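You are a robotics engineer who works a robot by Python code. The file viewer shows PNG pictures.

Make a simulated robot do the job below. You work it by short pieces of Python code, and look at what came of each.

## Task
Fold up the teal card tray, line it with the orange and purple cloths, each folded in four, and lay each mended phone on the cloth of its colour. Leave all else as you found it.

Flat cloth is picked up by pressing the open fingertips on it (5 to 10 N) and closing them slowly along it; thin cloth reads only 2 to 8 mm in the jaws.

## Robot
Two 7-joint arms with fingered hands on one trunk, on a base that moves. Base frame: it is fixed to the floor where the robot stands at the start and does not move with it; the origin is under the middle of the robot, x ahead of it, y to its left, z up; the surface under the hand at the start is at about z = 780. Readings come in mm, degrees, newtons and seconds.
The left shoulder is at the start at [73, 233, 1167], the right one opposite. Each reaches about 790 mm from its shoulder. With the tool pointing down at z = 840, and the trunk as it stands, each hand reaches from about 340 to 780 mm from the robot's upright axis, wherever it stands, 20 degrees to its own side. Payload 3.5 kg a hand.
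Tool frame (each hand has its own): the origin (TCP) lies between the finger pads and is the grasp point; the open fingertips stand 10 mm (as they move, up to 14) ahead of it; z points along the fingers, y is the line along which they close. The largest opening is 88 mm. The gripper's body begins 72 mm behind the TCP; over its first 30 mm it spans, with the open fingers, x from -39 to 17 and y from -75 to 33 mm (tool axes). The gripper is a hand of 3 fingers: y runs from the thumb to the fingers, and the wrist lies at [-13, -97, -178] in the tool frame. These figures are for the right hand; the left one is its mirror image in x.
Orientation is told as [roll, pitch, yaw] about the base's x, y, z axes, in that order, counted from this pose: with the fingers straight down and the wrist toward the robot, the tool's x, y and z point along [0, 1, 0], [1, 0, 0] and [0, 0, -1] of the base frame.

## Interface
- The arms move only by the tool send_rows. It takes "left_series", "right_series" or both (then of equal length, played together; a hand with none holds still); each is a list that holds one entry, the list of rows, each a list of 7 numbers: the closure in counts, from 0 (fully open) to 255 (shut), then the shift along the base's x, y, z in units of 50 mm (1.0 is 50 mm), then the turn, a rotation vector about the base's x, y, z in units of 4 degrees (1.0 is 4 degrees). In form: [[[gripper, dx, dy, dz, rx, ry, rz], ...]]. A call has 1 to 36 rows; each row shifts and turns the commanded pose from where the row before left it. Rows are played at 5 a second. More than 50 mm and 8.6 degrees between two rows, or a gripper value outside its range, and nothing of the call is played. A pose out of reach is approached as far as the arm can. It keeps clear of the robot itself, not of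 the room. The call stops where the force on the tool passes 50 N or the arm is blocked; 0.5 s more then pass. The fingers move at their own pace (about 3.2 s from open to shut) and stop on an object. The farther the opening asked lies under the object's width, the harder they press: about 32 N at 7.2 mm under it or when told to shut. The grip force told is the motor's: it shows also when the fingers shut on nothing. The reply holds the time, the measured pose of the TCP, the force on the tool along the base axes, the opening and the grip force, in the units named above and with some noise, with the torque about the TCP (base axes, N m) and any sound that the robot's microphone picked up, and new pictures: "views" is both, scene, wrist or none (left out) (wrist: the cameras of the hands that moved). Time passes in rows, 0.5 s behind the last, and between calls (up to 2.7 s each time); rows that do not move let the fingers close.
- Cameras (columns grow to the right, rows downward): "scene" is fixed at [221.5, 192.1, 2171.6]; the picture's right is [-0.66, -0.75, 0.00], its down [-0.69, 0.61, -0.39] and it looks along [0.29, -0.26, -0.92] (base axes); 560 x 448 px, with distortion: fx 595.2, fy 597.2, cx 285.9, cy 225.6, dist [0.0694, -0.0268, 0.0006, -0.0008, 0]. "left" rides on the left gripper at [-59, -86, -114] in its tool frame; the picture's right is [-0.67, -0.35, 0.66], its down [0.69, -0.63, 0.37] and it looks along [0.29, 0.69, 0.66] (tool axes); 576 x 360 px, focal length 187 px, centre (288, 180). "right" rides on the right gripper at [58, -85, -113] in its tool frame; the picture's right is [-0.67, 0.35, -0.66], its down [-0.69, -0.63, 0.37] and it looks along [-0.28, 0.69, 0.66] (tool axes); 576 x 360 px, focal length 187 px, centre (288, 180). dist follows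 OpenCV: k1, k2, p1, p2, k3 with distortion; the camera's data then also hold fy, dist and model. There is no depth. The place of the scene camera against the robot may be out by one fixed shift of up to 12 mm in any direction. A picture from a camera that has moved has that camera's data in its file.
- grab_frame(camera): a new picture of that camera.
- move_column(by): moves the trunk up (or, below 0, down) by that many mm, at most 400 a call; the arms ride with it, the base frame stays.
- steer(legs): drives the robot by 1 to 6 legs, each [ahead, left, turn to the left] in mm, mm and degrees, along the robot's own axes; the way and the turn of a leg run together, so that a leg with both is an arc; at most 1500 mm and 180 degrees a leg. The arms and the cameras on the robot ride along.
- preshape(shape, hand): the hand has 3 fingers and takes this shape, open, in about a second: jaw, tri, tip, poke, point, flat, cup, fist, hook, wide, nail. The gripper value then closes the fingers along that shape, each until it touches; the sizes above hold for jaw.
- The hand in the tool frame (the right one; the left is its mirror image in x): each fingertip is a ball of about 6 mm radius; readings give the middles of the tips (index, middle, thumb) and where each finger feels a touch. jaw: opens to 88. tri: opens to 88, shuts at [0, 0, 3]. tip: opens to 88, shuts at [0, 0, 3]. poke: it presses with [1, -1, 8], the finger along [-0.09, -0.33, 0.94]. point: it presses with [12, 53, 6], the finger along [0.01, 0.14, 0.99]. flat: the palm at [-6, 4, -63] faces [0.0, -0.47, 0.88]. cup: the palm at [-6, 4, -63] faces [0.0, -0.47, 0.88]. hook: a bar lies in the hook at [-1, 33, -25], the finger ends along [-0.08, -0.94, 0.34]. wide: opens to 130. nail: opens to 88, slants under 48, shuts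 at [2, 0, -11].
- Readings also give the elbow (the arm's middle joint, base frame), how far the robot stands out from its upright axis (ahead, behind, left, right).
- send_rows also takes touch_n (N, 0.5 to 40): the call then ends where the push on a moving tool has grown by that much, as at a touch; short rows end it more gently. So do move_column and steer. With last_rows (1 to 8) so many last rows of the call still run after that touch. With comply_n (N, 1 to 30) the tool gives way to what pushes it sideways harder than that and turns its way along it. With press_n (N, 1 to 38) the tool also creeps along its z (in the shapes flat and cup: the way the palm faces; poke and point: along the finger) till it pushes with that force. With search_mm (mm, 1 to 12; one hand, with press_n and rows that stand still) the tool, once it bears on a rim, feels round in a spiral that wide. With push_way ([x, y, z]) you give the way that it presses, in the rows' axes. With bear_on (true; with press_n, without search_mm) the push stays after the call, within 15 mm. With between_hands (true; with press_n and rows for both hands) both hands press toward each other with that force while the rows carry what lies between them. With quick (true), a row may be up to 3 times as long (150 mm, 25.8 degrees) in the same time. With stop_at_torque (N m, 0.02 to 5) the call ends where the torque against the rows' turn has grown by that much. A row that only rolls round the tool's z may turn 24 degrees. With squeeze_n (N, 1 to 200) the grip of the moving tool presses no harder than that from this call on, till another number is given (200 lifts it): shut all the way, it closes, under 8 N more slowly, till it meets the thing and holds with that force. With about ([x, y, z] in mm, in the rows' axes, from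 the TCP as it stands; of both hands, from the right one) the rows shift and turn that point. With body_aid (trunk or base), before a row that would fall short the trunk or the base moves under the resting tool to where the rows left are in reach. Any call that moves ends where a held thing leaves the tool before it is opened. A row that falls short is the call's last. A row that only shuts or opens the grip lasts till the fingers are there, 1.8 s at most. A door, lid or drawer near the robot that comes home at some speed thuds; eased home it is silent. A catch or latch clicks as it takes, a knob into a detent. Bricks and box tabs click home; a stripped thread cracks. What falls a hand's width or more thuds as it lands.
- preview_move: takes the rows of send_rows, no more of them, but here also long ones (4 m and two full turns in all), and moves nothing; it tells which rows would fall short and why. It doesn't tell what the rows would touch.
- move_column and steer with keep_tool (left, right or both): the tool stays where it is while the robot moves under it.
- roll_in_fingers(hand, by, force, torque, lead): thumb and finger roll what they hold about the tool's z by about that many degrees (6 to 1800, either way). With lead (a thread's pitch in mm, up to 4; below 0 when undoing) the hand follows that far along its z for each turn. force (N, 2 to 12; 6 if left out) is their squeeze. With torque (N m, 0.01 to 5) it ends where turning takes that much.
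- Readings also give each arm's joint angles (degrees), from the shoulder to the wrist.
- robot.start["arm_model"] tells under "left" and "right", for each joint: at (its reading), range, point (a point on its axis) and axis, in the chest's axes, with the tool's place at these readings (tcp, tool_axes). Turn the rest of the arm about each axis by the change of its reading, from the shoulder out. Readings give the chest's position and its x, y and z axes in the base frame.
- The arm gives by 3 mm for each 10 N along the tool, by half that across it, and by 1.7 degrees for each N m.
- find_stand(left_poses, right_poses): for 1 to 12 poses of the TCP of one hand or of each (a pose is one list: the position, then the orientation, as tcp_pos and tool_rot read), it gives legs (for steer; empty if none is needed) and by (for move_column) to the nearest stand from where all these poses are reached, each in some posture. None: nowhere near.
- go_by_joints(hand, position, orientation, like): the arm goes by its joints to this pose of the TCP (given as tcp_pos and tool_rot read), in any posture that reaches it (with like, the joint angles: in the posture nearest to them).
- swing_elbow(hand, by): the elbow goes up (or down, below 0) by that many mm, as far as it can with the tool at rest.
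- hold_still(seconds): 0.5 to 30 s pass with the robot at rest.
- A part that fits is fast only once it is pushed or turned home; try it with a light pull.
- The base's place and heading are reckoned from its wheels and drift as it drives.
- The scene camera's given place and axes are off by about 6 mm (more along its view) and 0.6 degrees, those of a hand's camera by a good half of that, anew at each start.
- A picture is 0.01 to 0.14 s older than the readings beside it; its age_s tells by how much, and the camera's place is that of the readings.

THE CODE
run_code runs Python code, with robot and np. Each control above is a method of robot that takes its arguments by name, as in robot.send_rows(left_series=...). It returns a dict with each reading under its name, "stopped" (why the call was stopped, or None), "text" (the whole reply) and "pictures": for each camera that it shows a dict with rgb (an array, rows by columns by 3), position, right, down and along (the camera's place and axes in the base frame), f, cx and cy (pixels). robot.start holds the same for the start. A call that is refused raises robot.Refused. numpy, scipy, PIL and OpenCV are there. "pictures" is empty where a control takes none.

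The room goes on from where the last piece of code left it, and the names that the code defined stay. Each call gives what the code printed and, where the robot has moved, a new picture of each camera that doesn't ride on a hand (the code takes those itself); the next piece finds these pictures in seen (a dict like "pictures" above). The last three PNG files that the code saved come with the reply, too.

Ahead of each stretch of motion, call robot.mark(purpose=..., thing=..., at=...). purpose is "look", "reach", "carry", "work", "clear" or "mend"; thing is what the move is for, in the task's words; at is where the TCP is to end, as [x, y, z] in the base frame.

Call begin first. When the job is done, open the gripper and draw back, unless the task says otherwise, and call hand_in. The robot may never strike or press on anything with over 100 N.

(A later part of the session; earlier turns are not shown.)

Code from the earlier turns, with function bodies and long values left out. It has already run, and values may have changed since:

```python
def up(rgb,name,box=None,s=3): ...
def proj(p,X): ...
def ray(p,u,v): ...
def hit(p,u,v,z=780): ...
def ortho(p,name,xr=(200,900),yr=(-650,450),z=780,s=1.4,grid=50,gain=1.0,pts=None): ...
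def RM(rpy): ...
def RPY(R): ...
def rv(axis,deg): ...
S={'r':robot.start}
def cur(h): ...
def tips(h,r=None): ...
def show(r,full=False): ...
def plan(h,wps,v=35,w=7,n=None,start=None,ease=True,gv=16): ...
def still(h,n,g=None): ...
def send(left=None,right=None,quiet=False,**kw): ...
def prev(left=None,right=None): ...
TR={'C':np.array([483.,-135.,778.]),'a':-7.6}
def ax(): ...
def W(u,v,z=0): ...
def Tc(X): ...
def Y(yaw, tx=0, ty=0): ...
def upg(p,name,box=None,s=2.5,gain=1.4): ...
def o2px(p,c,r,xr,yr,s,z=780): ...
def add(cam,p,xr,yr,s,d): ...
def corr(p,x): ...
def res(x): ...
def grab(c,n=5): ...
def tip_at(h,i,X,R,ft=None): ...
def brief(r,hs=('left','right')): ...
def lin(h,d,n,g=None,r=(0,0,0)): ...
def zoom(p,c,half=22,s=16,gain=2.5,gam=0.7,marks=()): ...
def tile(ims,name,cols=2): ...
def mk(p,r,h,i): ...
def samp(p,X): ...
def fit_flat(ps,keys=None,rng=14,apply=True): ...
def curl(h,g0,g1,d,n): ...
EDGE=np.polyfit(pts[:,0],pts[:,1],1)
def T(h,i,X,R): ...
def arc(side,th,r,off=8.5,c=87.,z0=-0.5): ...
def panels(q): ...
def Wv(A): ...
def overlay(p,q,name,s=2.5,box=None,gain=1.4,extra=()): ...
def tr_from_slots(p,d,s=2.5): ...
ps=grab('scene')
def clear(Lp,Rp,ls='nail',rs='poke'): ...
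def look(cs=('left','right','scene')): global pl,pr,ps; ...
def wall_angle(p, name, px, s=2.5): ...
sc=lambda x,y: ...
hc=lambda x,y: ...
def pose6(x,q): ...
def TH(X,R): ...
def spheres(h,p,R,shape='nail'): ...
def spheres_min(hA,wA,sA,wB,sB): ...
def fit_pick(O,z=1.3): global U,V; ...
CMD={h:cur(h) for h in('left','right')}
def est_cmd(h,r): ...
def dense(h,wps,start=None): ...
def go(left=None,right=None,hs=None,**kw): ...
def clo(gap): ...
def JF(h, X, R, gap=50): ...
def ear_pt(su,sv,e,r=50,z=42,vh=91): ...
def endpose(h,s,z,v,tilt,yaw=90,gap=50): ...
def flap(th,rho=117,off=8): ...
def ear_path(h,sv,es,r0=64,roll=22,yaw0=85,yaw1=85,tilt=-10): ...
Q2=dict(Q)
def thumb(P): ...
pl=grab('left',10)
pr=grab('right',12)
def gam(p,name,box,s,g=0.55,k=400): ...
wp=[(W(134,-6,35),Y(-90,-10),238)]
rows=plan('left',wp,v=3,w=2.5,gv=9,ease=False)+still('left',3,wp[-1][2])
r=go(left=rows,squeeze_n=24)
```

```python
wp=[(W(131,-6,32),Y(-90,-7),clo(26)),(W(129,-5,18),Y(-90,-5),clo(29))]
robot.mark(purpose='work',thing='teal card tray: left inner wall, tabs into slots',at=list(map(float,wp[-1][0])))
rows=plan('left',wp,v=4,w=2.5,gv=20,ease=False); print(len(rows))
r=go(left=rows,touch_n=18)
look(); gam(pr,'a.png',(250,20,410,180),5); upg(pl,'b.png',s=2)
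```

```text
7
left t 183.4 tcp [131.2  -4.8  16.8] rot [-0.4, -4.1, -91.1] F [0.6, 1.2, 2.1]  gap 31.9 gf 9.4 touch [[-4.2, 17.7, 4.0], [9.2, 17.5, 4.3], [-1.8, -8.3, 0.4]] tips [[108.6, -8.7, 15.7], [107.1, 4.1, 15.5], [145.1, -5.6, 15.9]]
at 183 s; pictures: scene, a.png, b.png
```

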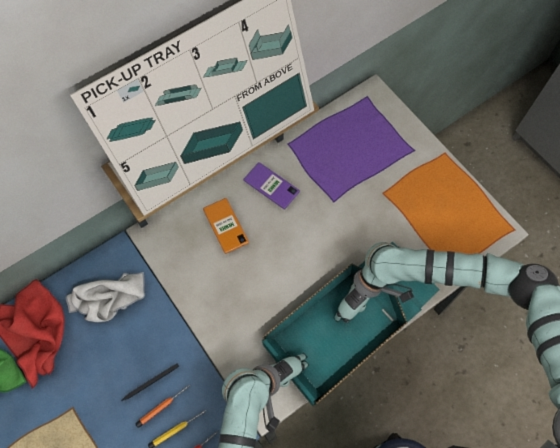

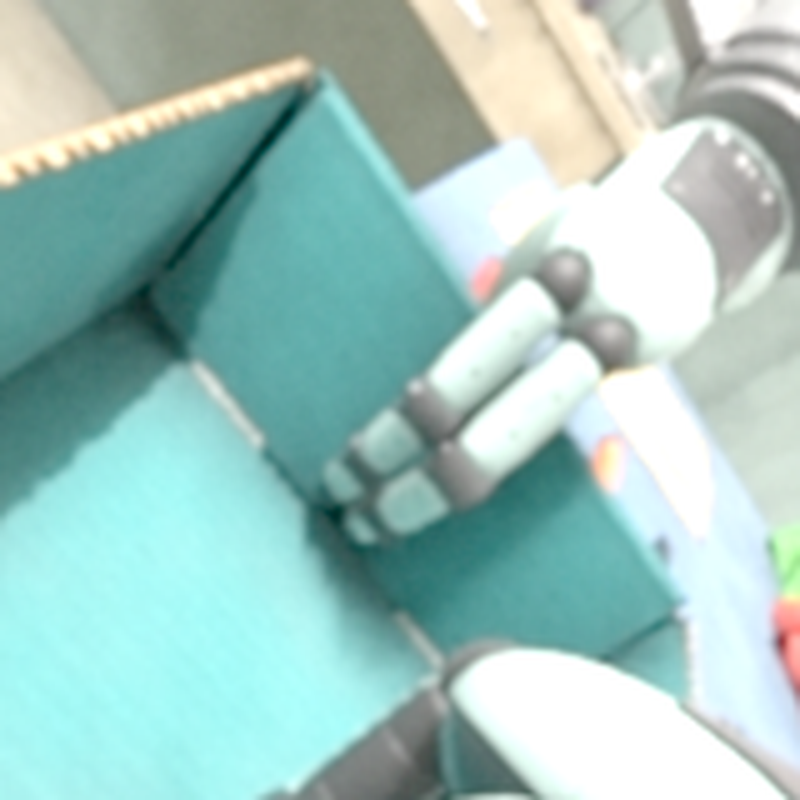

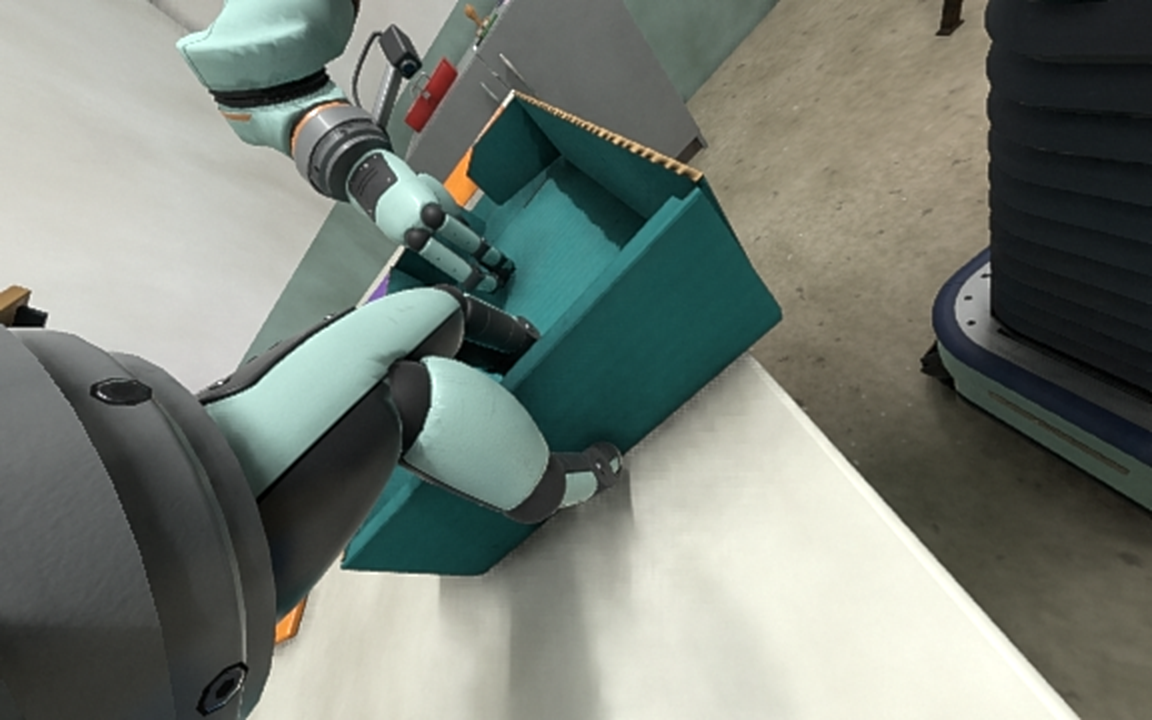

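```python
print(Tc(CMD['left'][0]))
wp=[(W(135,-5,19),Y(-90,-7),250)]
robot.mark(purpose='work',thing='teal card tray: left inner wall, tabs into slots',at=list(map(float,wp[-1][0])))
rows=plan('left',wp,v=1.2,w=2.5,gv=16,ease=False)+still('left',4,250); print(len(rows))
r=go(left=rows,squeeze_n=30)
print([l for l in r['text'].split('\n') if 'sound' in l or 'heard' in l or 'click' in l])
look(); gam(pr,'a.png',(250,20,410,180),5); upg(pl,'b.png',s=2)
```

```text
[129.  -5.  18.]
10
left t 185.5 tcp [137.8  -5.4  15.9] rot [-0.3, -6.1, -91.3] F [-2.5, 3.9, -2.2] [-2.67, 3.93, -2.29] gap 12.8 gf 29.5 touch [[-0.8, 8.0, 0.8], [9.7, 8.9, 1.3], [-0.3, -1.0, 0.2]] tips [[126.8, -5.8, 14.8], [125.5, 3.5, 15.4], [142.7, -6.0, 14.9]] 
[]
at 186 s; pictures: scene, a.png, b.png
```

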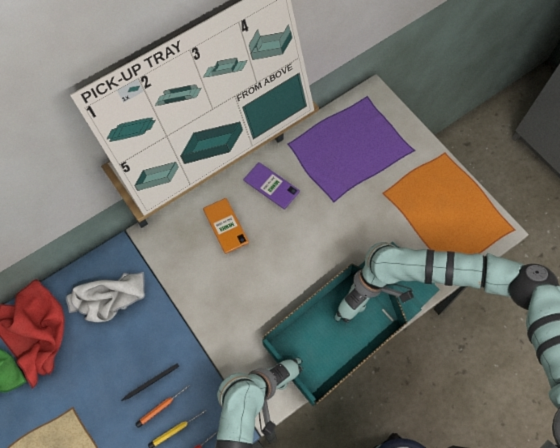

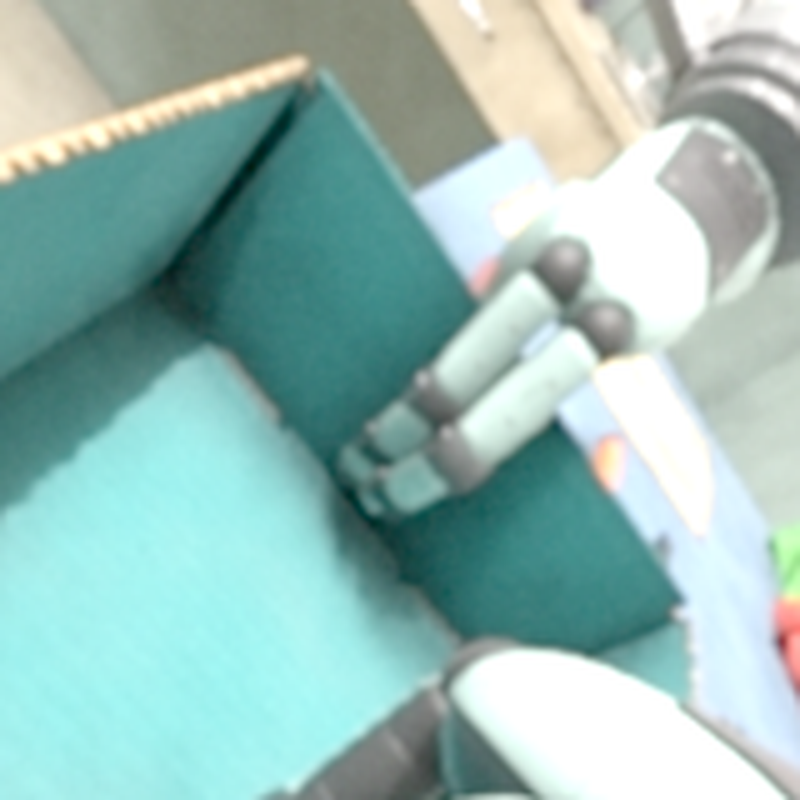

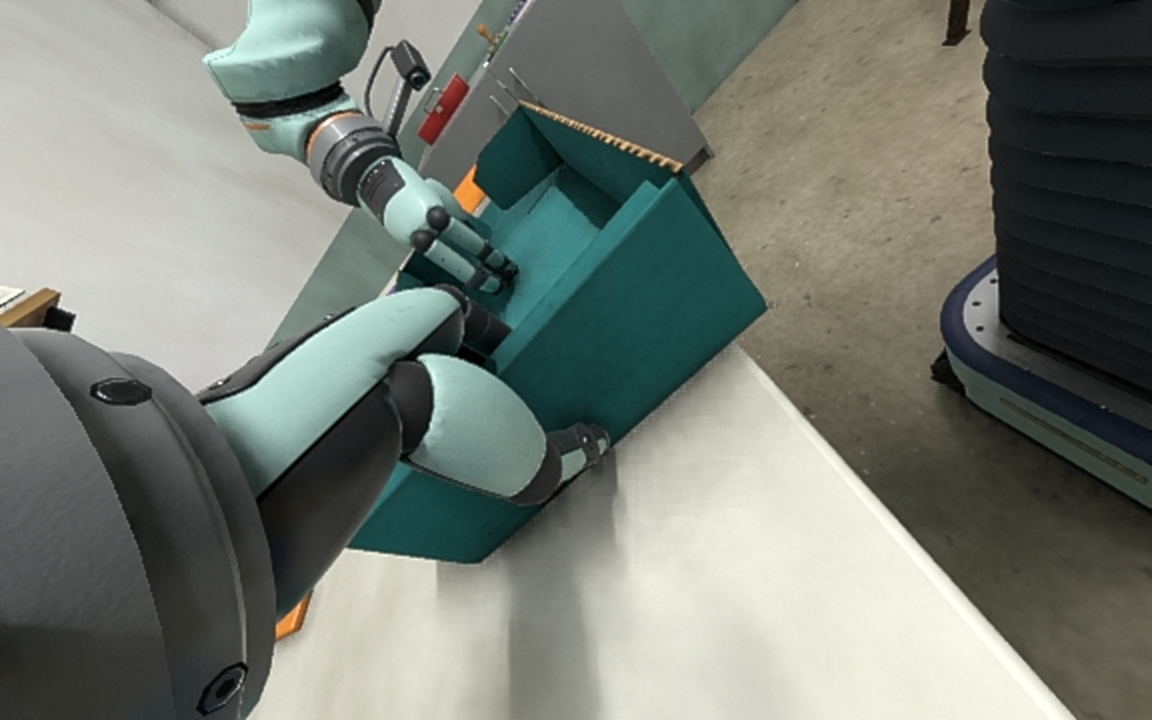

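```python
def sounds(r): return [l for l in r['text'].split('\n') if any(k in l.lower() for k in('sound','heard','click','thud','microphone'))]
wp=[(W(136.5,-5,12),Y(-90,3),250)]
robot.mark(purpose='work',thing='teal card tray: left inner wall, tabs into slots',at=list(map(float,wp[-1][0])))
rows=plan('left',wp,v=1.6,w=2.5,gv=16,ease=False)+still('left',1,250); print(len(rows))
r=go(left=rows,squeeze_n=22)
print(sounds(r))
look(); gam(pr,'a.png',(250,20,410,180),5); upg(pl,'b.png',s=2)
```

```text
6
left t 186.9 tcp [137.9  -4.5  14.6] rot [0.0, 3.6, -91.0] F [-1.9, 2.4, 11.0]  gap 13.2 gf 22.4 touch [[-4.3, 7.3, 2.0], [9.6, 6.9, 1.5], [-0.3, -1.4, 0.7]] tips [[126.6, -9.9, 11.9], [126.9, 5.9, 11.4], [142.9, -5.1, 14.4]] 
[]
at 187 s; pictures: scene, a.png, b.png
```

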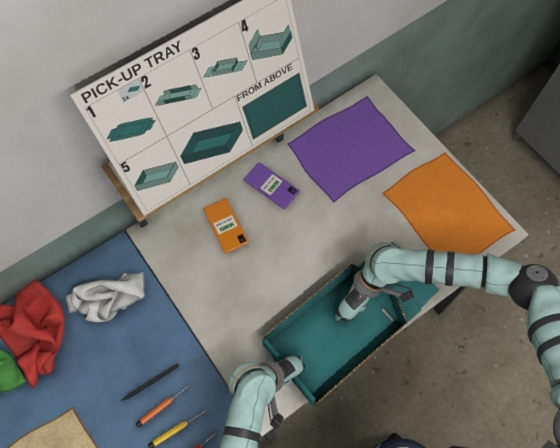

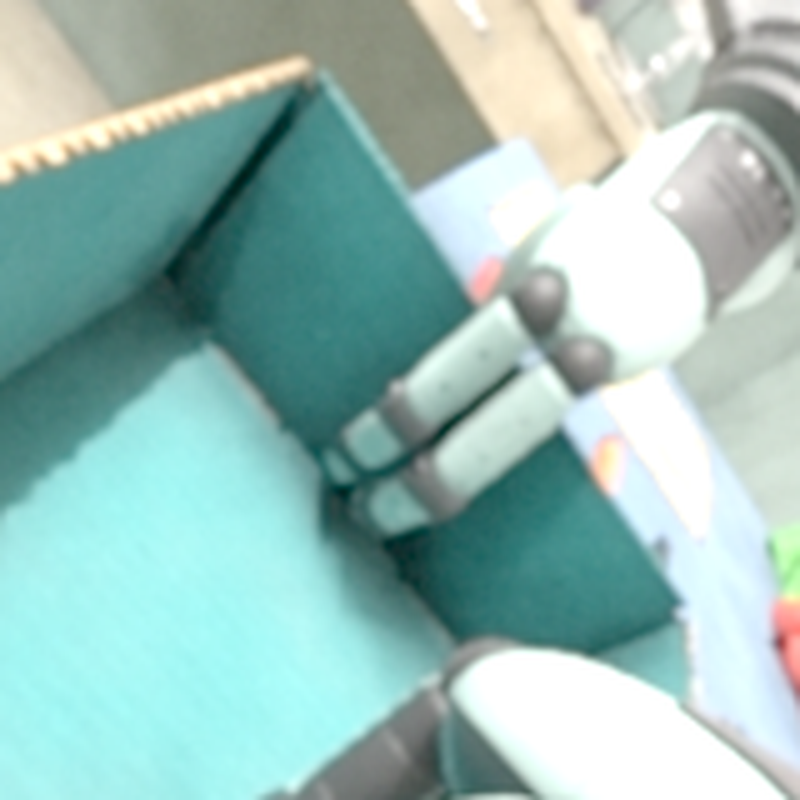

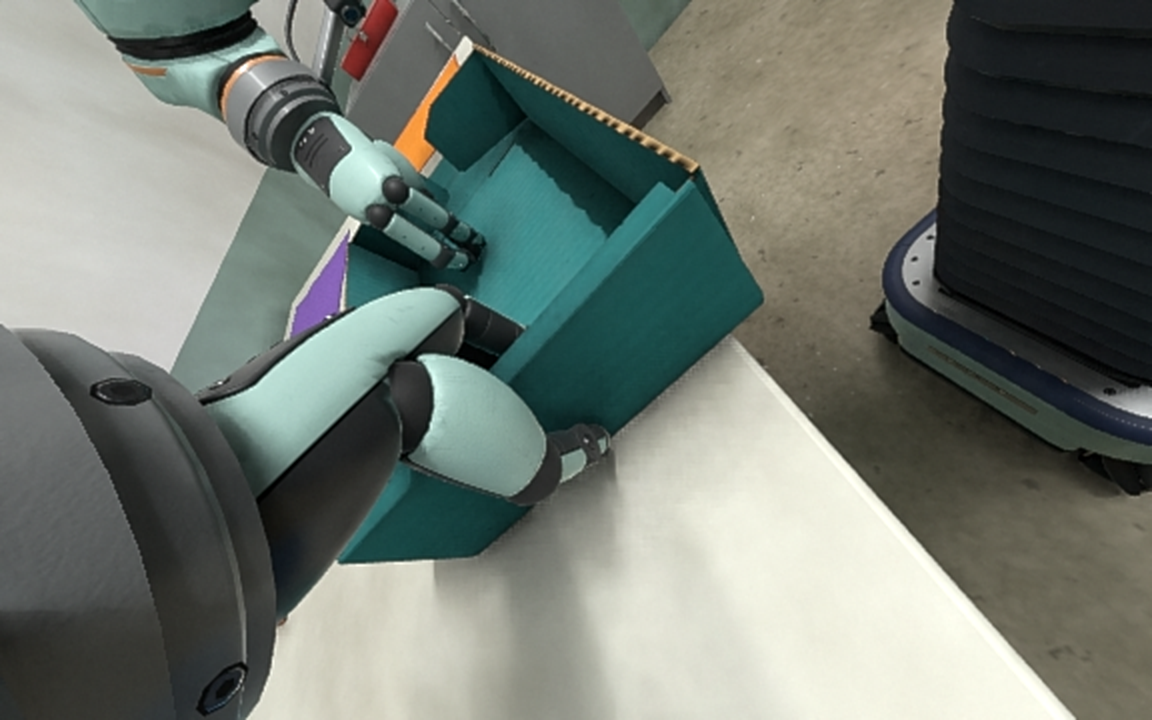

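```python
print(r.keys())
pl=grab('left',10); pr=grab('right',12)
Q2.update(N=88,F=88,eNL=90,eFL=90,L1=90,L2=70,L3=110)
upg(pl,'a.png',box=(290,60,400,170),s=9,gain=2.2)
overlay(pl,Q2,'b.png',s=9,box=(290,60,400,170),gain=2.2)
gam(pr,'c.png',(270,50,370,160),9)
```

```text
dict_keys(['stopped', 'text', 't', 'left_tcp_pos', 'left_tool_rot', 'left_force', 'left_wrist_torque', 'left_finger_gap', 'left_grasp_force', 'left_shape', 'left_fingertips', 'left_touch', 'left_joint angles', 'left_elbow', 'right_tcp_pos', 'right_tool_rot', 'right_force', 'right_still pressing with', 'right_wrist_torque', 'right_finger_gap', 'right_grasp_force', 'right_shape', 'right_fingertips', 'right_joint angles', 'right_elbow', "left joints allow a turn about the tool's z of", 'trunk travel left (down, up)', 'robot x, y, heading', 'stands out', 'chest position', 'chest axes', 'pictures'])
at 187 s; pictures: a.png, b.png, c.png
```

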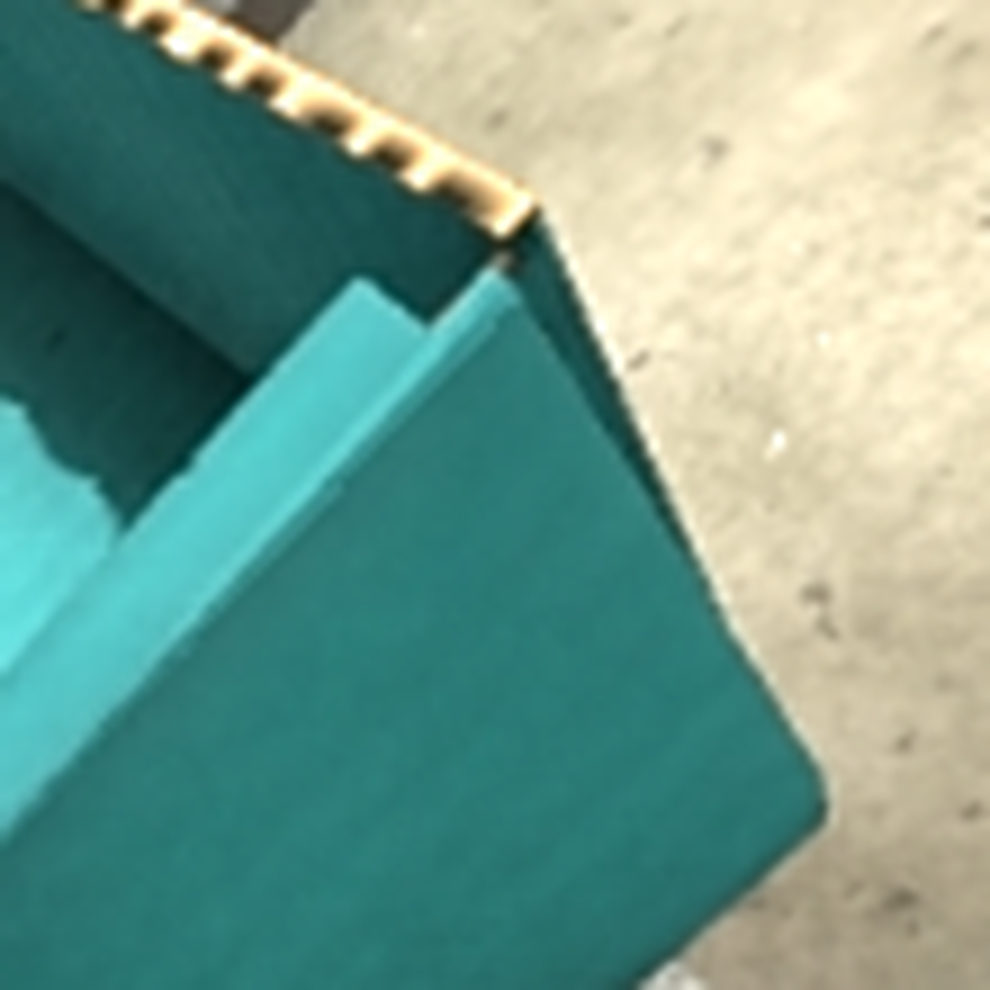

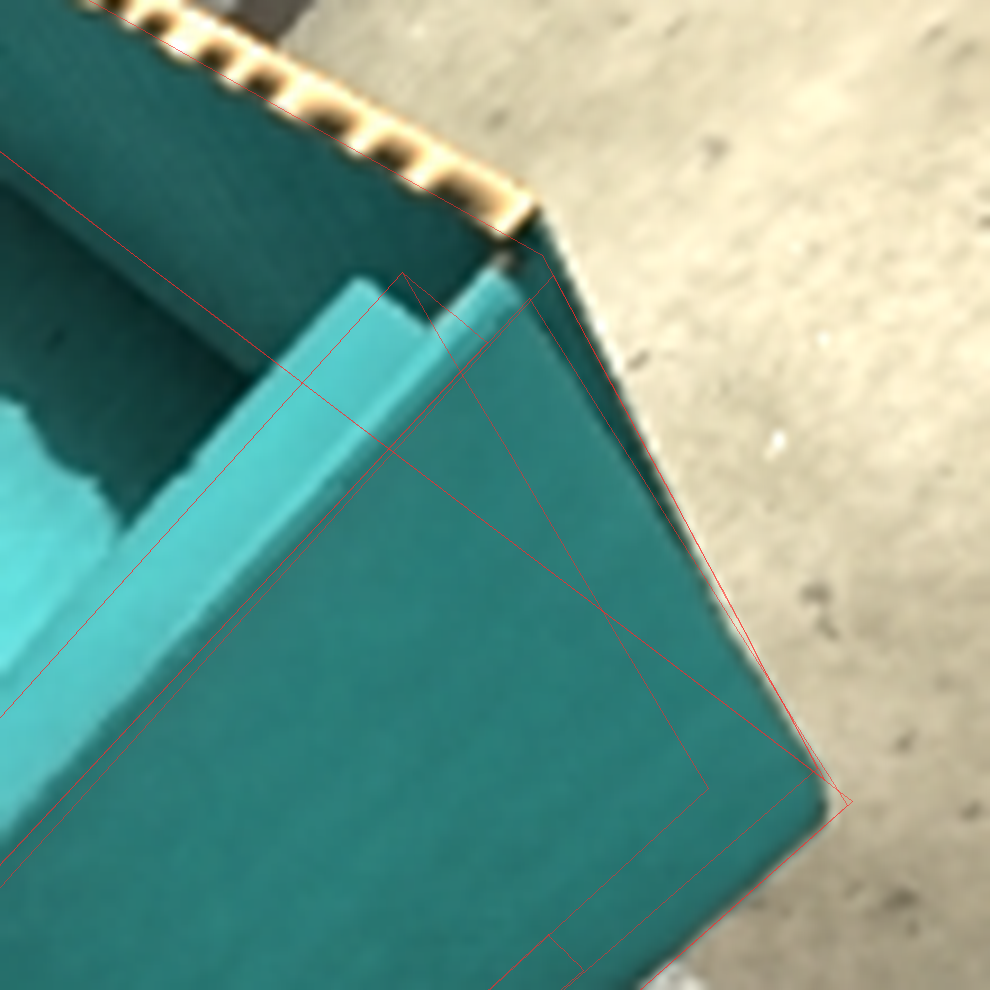

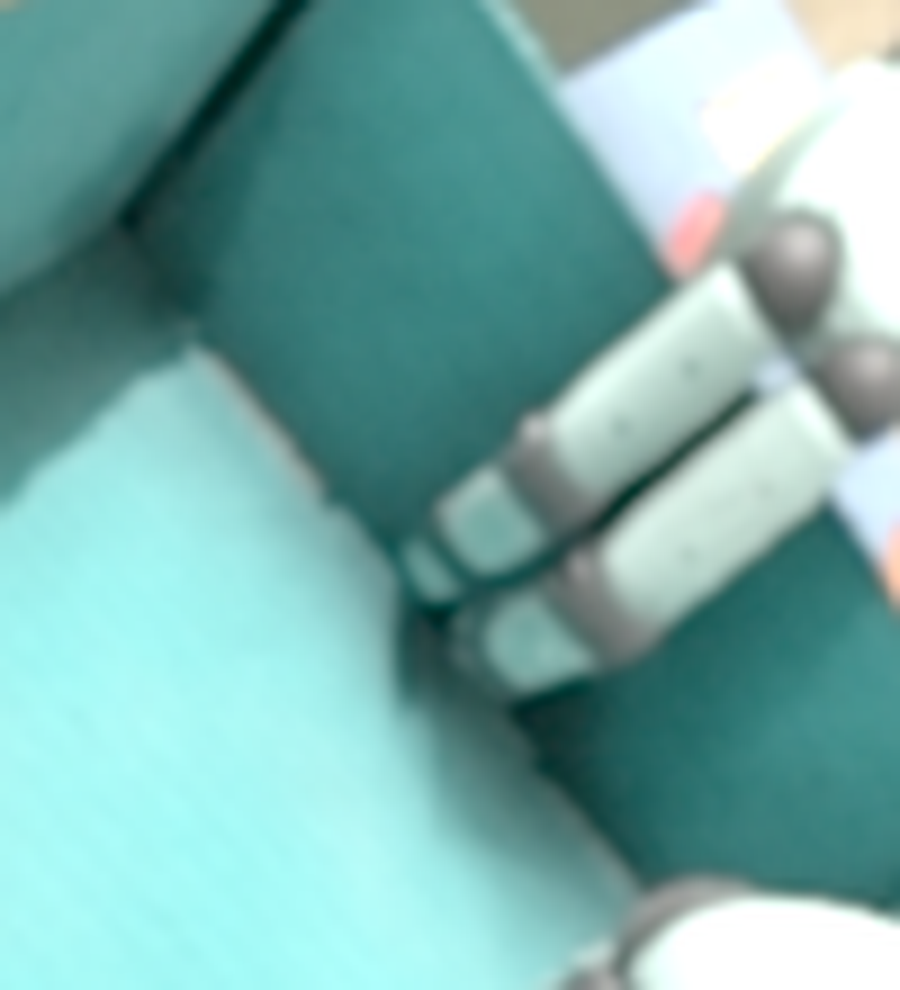

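```python
CMD['right']=cur('right')
Rr=Y(85,-8)
wp=[(W(-45,14,40),Y(88,0),255),(W(40,42,88),Rr,255),(W(118,56,90),Rr,255),(W(131,56,79),Rr,255)]
print([clear(cur('left'),w,'shut','shut') for w in wp])
rows=plan('right',wp,v=32,w=5); print(len(rows)); prev(right=rows)
```

```text
[(np.float64(88.3), (8, 11)), (np.float64(36.1), (1, 10)), (np.float64(9.8), (3, 11)), (np.float64(2.3), (3, 8))]
10
every row is in reach
right fingertips at the last pose, as now bent (base frame): [[420.0, 27.0, 850.0], [433.0, 29.0, 850.0], [427.0, 33.0, 852.0]]
at 187 s; pictures: scene
```

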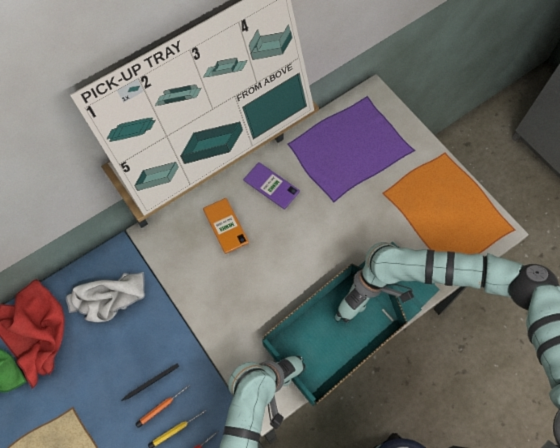

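```python
for yaw,tx,ty,v in [(85,-8,0,56),(90,-20,0,62),(90,-20,10,62),(90,-20,-10,62),(95,-20,0,62),(100,-15,0,62),(90,-15,0,66)]:
    w=(W(130,v,79),Y(yaw,tx,ty),255)
    print(yaw,tx,ty,v,clear(cur('left'),w,'shut','shut'),Tc(w[0]+w[1]@np.array([-13,-97,-178])))
```

```text
85 -8 0 56 (np.float64(2.9), (3, 8)) [  8.5  58.4 241.8]
90 -20 0 62 (np.float64(12.5), (2, 10)) [-22.   75.  213.1]
90 -20 10 62 (np.float64(15.9), (2, 10)) [-20.3 105.7 208.4]
90 -20 -10 62 (np.float64(7.0), (3, 11)) [-21.9  43.9 212.7]
95 -20 0 62 (np.float64(11.4), (2, 10)) [-20.3  88.2 213.1]
100 -15 0 62 (np.float64(8.0), (3, 11)) [ -5.4  99.1 225.8]
90 -15 0 66 (np.float64(13.4), (3, 11)) [ -9.8  79.  225.8]
at 187 s; pictures: none, as the robot has not moved
```

```python
Rr=Y(88,-15,6)
wp=[(W(-45,16,40),Y(88,-3),255),(W(35,52,88),Rr,255),(W(115,64,91),Rr,255),(W(130,64,79),Rr,255)]
print([clear(cur('left'),w,'shut','shut') for w in wp])
T_=np.array(S['r']['right_fingertips']); print(Tc(wp[-1][0]+T_@Rr.T))
rows=plan('right',wp,v=32,w=5); print(len(rows)); prev(right=rows)
robot.mark(purpose='reach',thing='teal card tray: left rim',at=list(map(float,wp[-1][0])))
r=go(right=rows,hs=['left','right']); print(sounds(r))
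look(); gam(pr,'a.png',(150,60,420,300),4); upg(pl,'b.png',s=2)
```

```text
[(np.float64(91.3), (8, 11)), (np.float64(48.6), (1, 10)), (np.float64(18.7), (1, 9)), (np.float64(16.4), (3, 11))]
[[127.5  59.5  77.5]
 [131.6  73.   77.2]
 [133.7  66.5  80.1]]
10
every row is in reach
right fingertips at the last pose, as now bent (base frame): [[428.0, 25.0, 850.0], [441.0, 29.0, 849.0], [434.0, 32.0, 852.0]]
left t 189.4 tcp [137.7  -4.2  14.4] rot [0.0, 3.7, -91.0] F [-2.9, 4.6, 11.5]  gap 13.3 gf 22.4 touch [[-3.7, 8.2, 1.9], [9.6, 8.3, 2.5], [0.7, -1.4, 0.4]] tips [[126.4, -9.6, 11.7], [126.7, 6.2, 11.2], [142.7, -4.8, 14.2]] 
right t 189.4 tcp [127.4  62.4  72.4] rot [6.2, -15.0, 86.9] F [0.0, -3.6, 6.7]  gap 0.0 gf 3.0 touch [None, [-6.7, 0.4, 2.9], None] tips [[126.1, 54.0, 70.7], [126.8, 71.9, 69.2], [127.3, 63.8, 74.9]] 
  >> ['heard: click, click']
['heard: click, click']
at 189 s; pictures: scene, a.png, b.png
```

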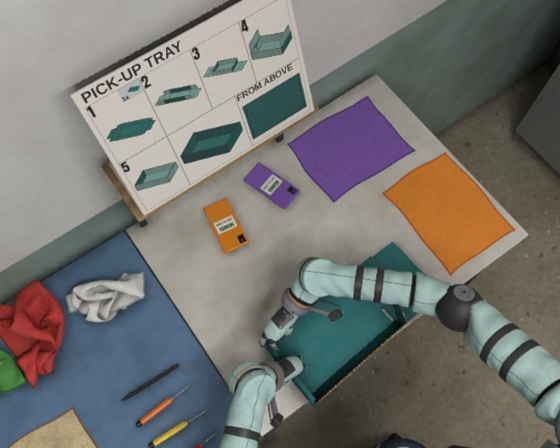

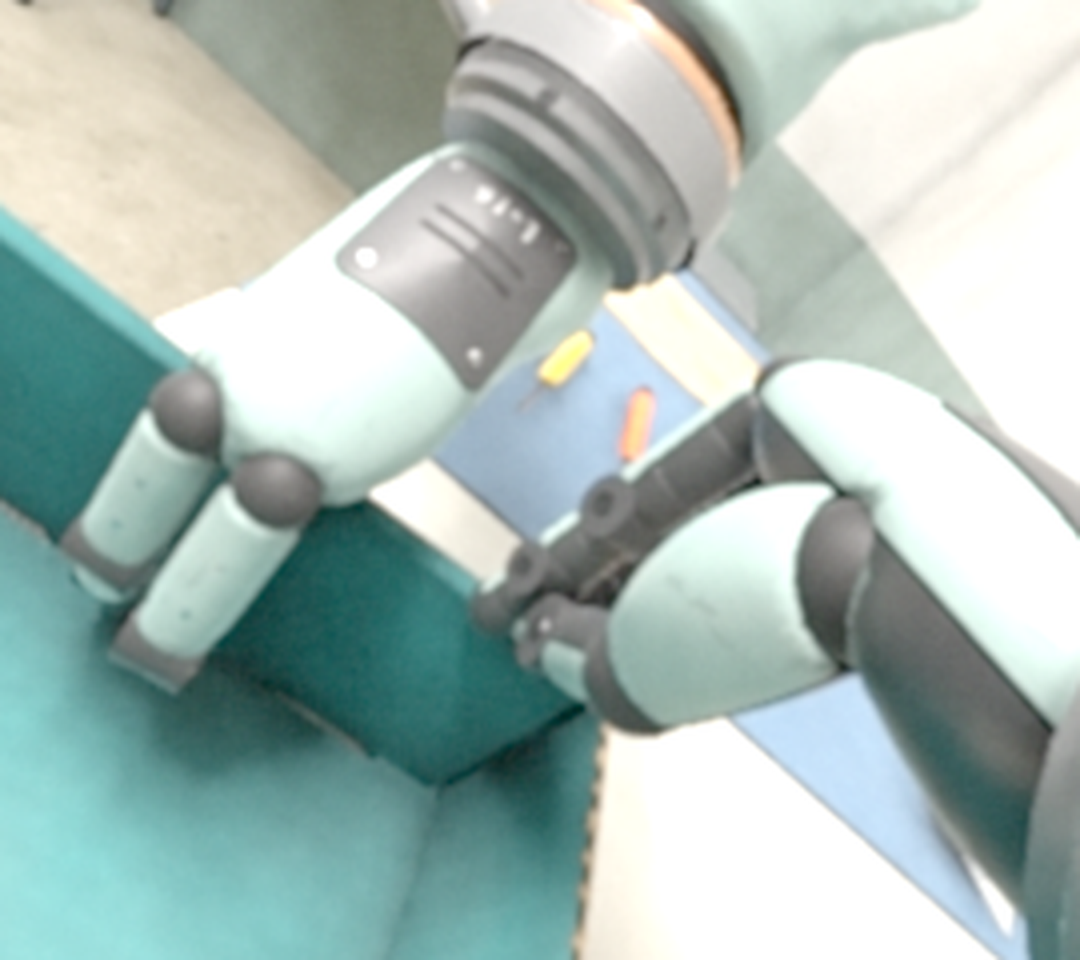

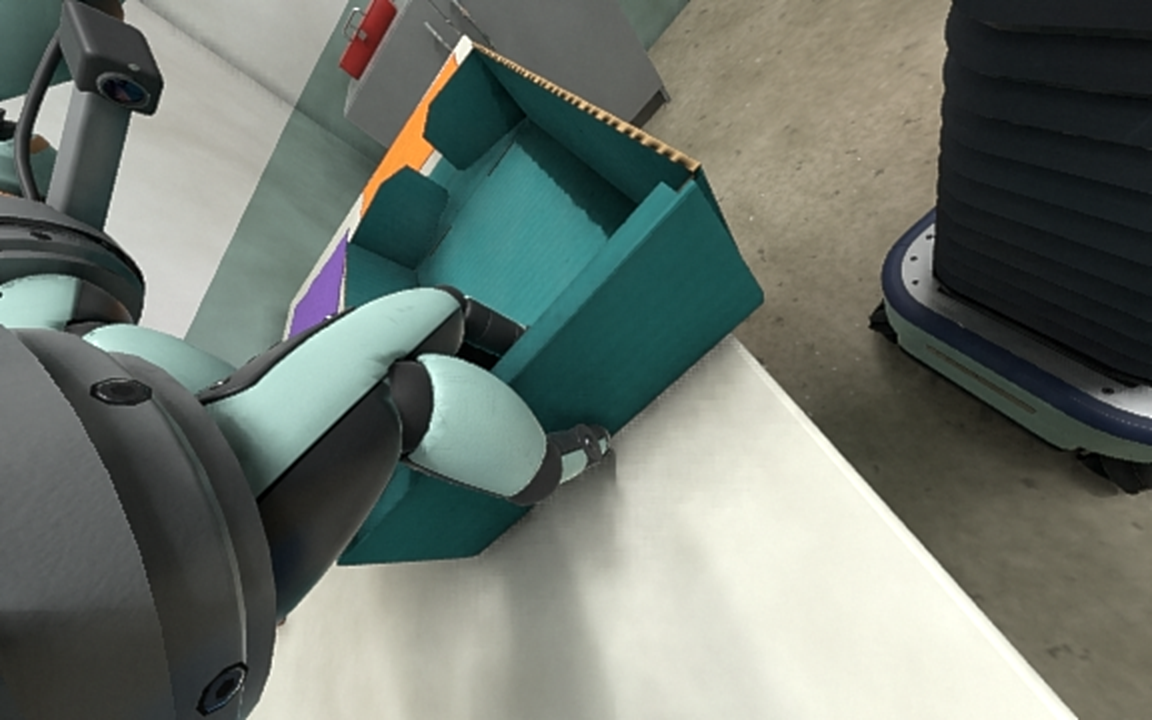

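```python
U,V=ax()
rows=lin('right',U*2+np.array([0,0,6]),1,255)+lin('right',U*4.5,1,255)+lin('right',[0,0,-10],4,255)
robot.mark(purpose='work',thing='teal card tray: left rim',at=list(map(float,W(133,62,72))))
r=go(right=rows,hs=['left','right']); print(sounds(r))
look(); gam(pr,'a.png',(150,60,420,300),4); upg(pl,'b.png',box=(290,60,400,170),s=7,gain=2.2)
```

```text
left t 191.1 tcp [137.8  -4.6  14.3] rot [0.0, 3.7, -91.0] F [-2.0, 2.3, 10.8]  gap 13.3 gf 22.6 touch [[-3.6, 8.5, 1.7], [9.4, 8.4, 2.1], [0.9, -1.1, 0.1]] tips [[127.0, -7.7, 11.1], [125.9, 3.9, 11.8], [142.8, -5.2, 14.1]] 
right t 191.1 tcp [136.3  62.2  74.1] rot [5.8, -15.2, 87.1] F [1.4, 0.5, 17.0]  gap 0.0 gf 2.9 touch [None, [-11.0, -3.8, 5.4], None] tips [[137.8, 51.4, 72.7], [135.1, 72.4, 72.9], [135.2, 63.0, 75.5]] 
[]
at 191 s; pictures: scene, a.png, b.png
```

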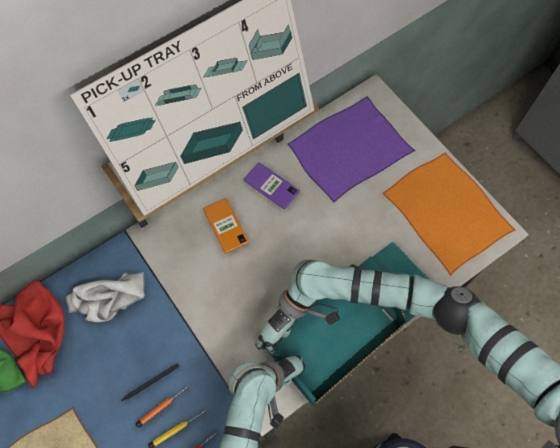

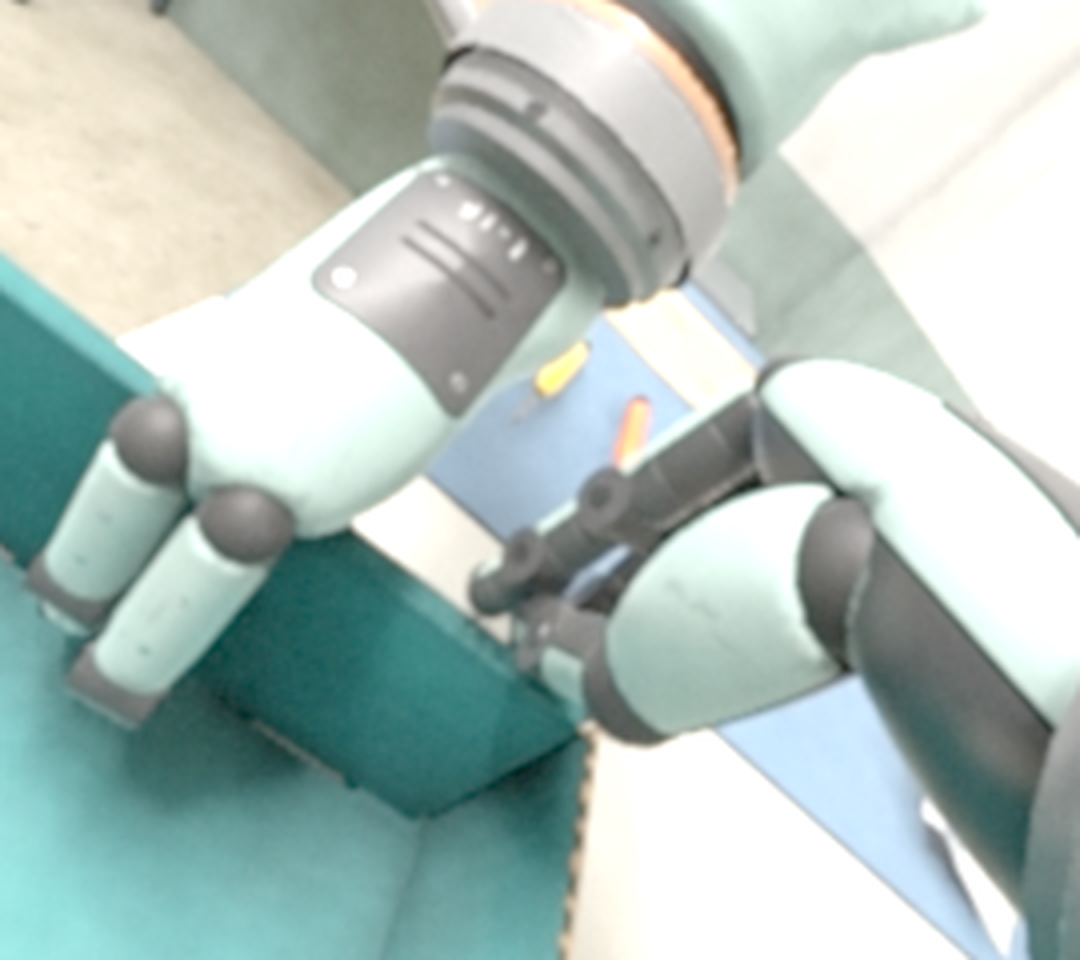

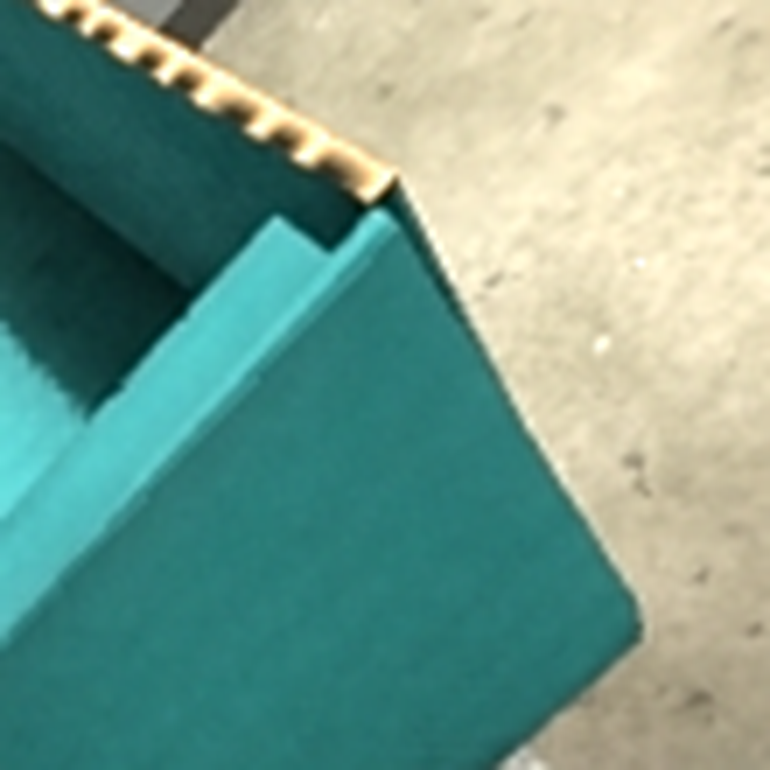

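```python
TRold={'C':TR['C'].copy(),'a':TR['a']}
print(Tc(CMD['right'][0]),Tc(cur('right')[0]),Tc(CMD['left'][0]))
print(EDGE)
```

```text
[136.5  64.   75. ] [136.3  62.2  74.1] [136.5  -5.   12. ]
[  0.1 295.4]
at 191 s; pictures: none, as the robot has not moved
```

```python
TR['C']=np.array([339.,-80,781]); TR['a']=-5.6
Rpath=[endpose('right',-60,150,-20,-25,70,88),endpose('right',-125,70,-125,-45,50,88),endpose('right',-128,-16,-112,-60,45,88),endpose('right',-114,-12,-72,-62,45,88),
       endpose('right',-112,10,-66,-62,46,88),endpose('right',*flap(20,113),-58,-60,52,88),endpose('right',-88,57,-57,-58,58,78),endpose('right',-56,86,-50,-54,66,64)]
def thumbr(P):
    p,R,g=P; gap=88*(1-g/255); X=Tc(p+R@np.array([0,-gap/2-6,2])); return np.round(X,0)
for w in Rpath: print(np.round(w[0]),thumbr(w),np.round(w[0]+w[1]@np.array([-13,-97,-178])),np.round(w[0]+w[1]@np.array([63,-97,-125])))
rows=plan('right',Rpath,v=48,w=8); print(len(rows)); prev(right=rows)
for yaw,ty in[(0,20),(0,-20),(-15,15),(-15,-15)]:
    R_=Y(yaw,0,ty); print(yaw,ty,Tc(W(-132,0,10)+R_@np.array([13,-97,-178])),Tc(W(-132,0,10)+R_@np.array([-63,-97,-125])))
TR.update(C=TRold['C'].copy(),a=TRold['a'])
```

```text
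[ 278. -317.  913.] [-284.  -53.  110.] [ 219. -470. 1034.] [ 160. -417.  986.]
[ 160. -355.  818.] [-317. -173.    1.] [  30. -501.  876.] [   4. -420.  838.]
[ 178. -351.  724.] [-302. -150. -102.] [  30. -489.  729.] [  17. -402.  702.]
[ 221. -340.  727.] [-286. -108.  -99.] [  72. -479.  725.] [  60. -390.  700.]
[ 227. -339.  749.] [-284. -101.  -77.] [  81. -480.  747.] [  67. -392.  722.]
[ 236. -340.  770.] [-287.  -91.  -55.] [ 106. -496.  775.] [  82. -410.  749.]
[ 242. -320.  802.] [-267.  -85.  -18.] [ 129. -488.  814.] [  96. -406.  786.]
[ 256. -290.  839.] [-236.  -71.   26.] [ 168. -471.  865.] [ 123. -396.  834.]
35
every row is in reach
right fingertips at the last pose, as now bent (base frame): [[246.0, -285.0, 829.0], [261.0, -298.0, 829.0], [253.0, -294.0, 831.0]]
0 20 [-180.7  -97.   181.7] [-234.   -97.   105.9]
0 -20 [-58.9 -97.  172.8] [-148.4  -97.   149. ]
-15 15 [-139.3 -102.4  185.3] [-196.9 -117.8  114.4]
-15 -15 [-50.3 -78.5 178.6] [-134.4 -101.1  147. ]
at 191 s; pictures: scene
```

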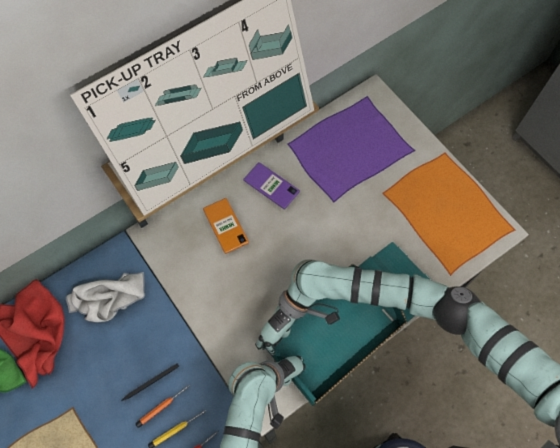

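```python
up0=(W(122,60,105),Y(86,-15,4),235); up1=(W(20,25,140),Y(80,-18),170)
TR['C']=np.array([339.,-80,781]); TR['a']=-5.6
Rw=[up0,up1,endpose('right',-60,150,-30,-28,68,70),endpose('right',-125,70,-125,-45,50,88)]
rr=plan('right',Rw,v=42,w=7,gv=24); print(len(rr))
Lw=[(W(137.5,-4.6,15),Y(-90-3.5,3),250)]
ll=lin('left',[0,0,2.5],2,250)
st=(CMD['left'][0]+[0,0,2.5],CMD['left'][1])
ll+=plan('left',Lw,start=st,n=len(rr)-4)
prev(left=ll,right=rr)
robot.mark(purpose='carry',thing='teal card tray: right flap over the table edge',at=list(map(float,Lw[-1][0])))
r=go(left=ll,right=rr)
look(); overlay(ps,dict(Q2,L2=85,L3=95),'a.png',s=4.5,box=(190,210,490,448),gain=1.0); overlay(pr,dict(Q2,L2=85,L3=95),'b.png',s=2.5); overlay(pl,dict(Q2,L2=85,L3=95),'c.png',s=2.5)
```

```text
16
every row is in reach
left fingertips at the last pose, as now bent (base frame): [[342.0, 50.0, 791.0], [355.0, 47.0, 791.0], [349.0, 65.0, 794.0]]
right fingertips at the last pose, as now bent (base frame): [[152.0, -349.0, 808.0], [164.0, -365.0, 809.0], [157.0, -360.0, 811.0]]
  cmd off by [2.4 2.3 9. ]
left t 195.5 tcp [138.4  -3.5  14.8] rot [-0.3, 3.9, -98.8] F [3.0, -0.7, 6.3]  gap 13.3 gf 22.0 touch [[-4.0, 9.0, 1.6], [9.2, 8.0, 2.0], [0.2, -1.0, -0.1]] tips [[126.5, -7.7, 11.6], [126.1, 4.2, 12.2], [142.8, -2.9, 15.0]] 
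right t 195.5 tcp [-293.9 -153.4   28.5] rot [0.1, -44.6, 44.9] F [0.6, 2.2, 2.6]  gap 82.0 gf 0.0 touch None tips [[-262.5, -133.8, 60.1], [-271.1, -121.3, 61.4], [-321.4, -174.9, -7.1]]
at 196 s; pictures: scene, a.png, b.png, c.png
```

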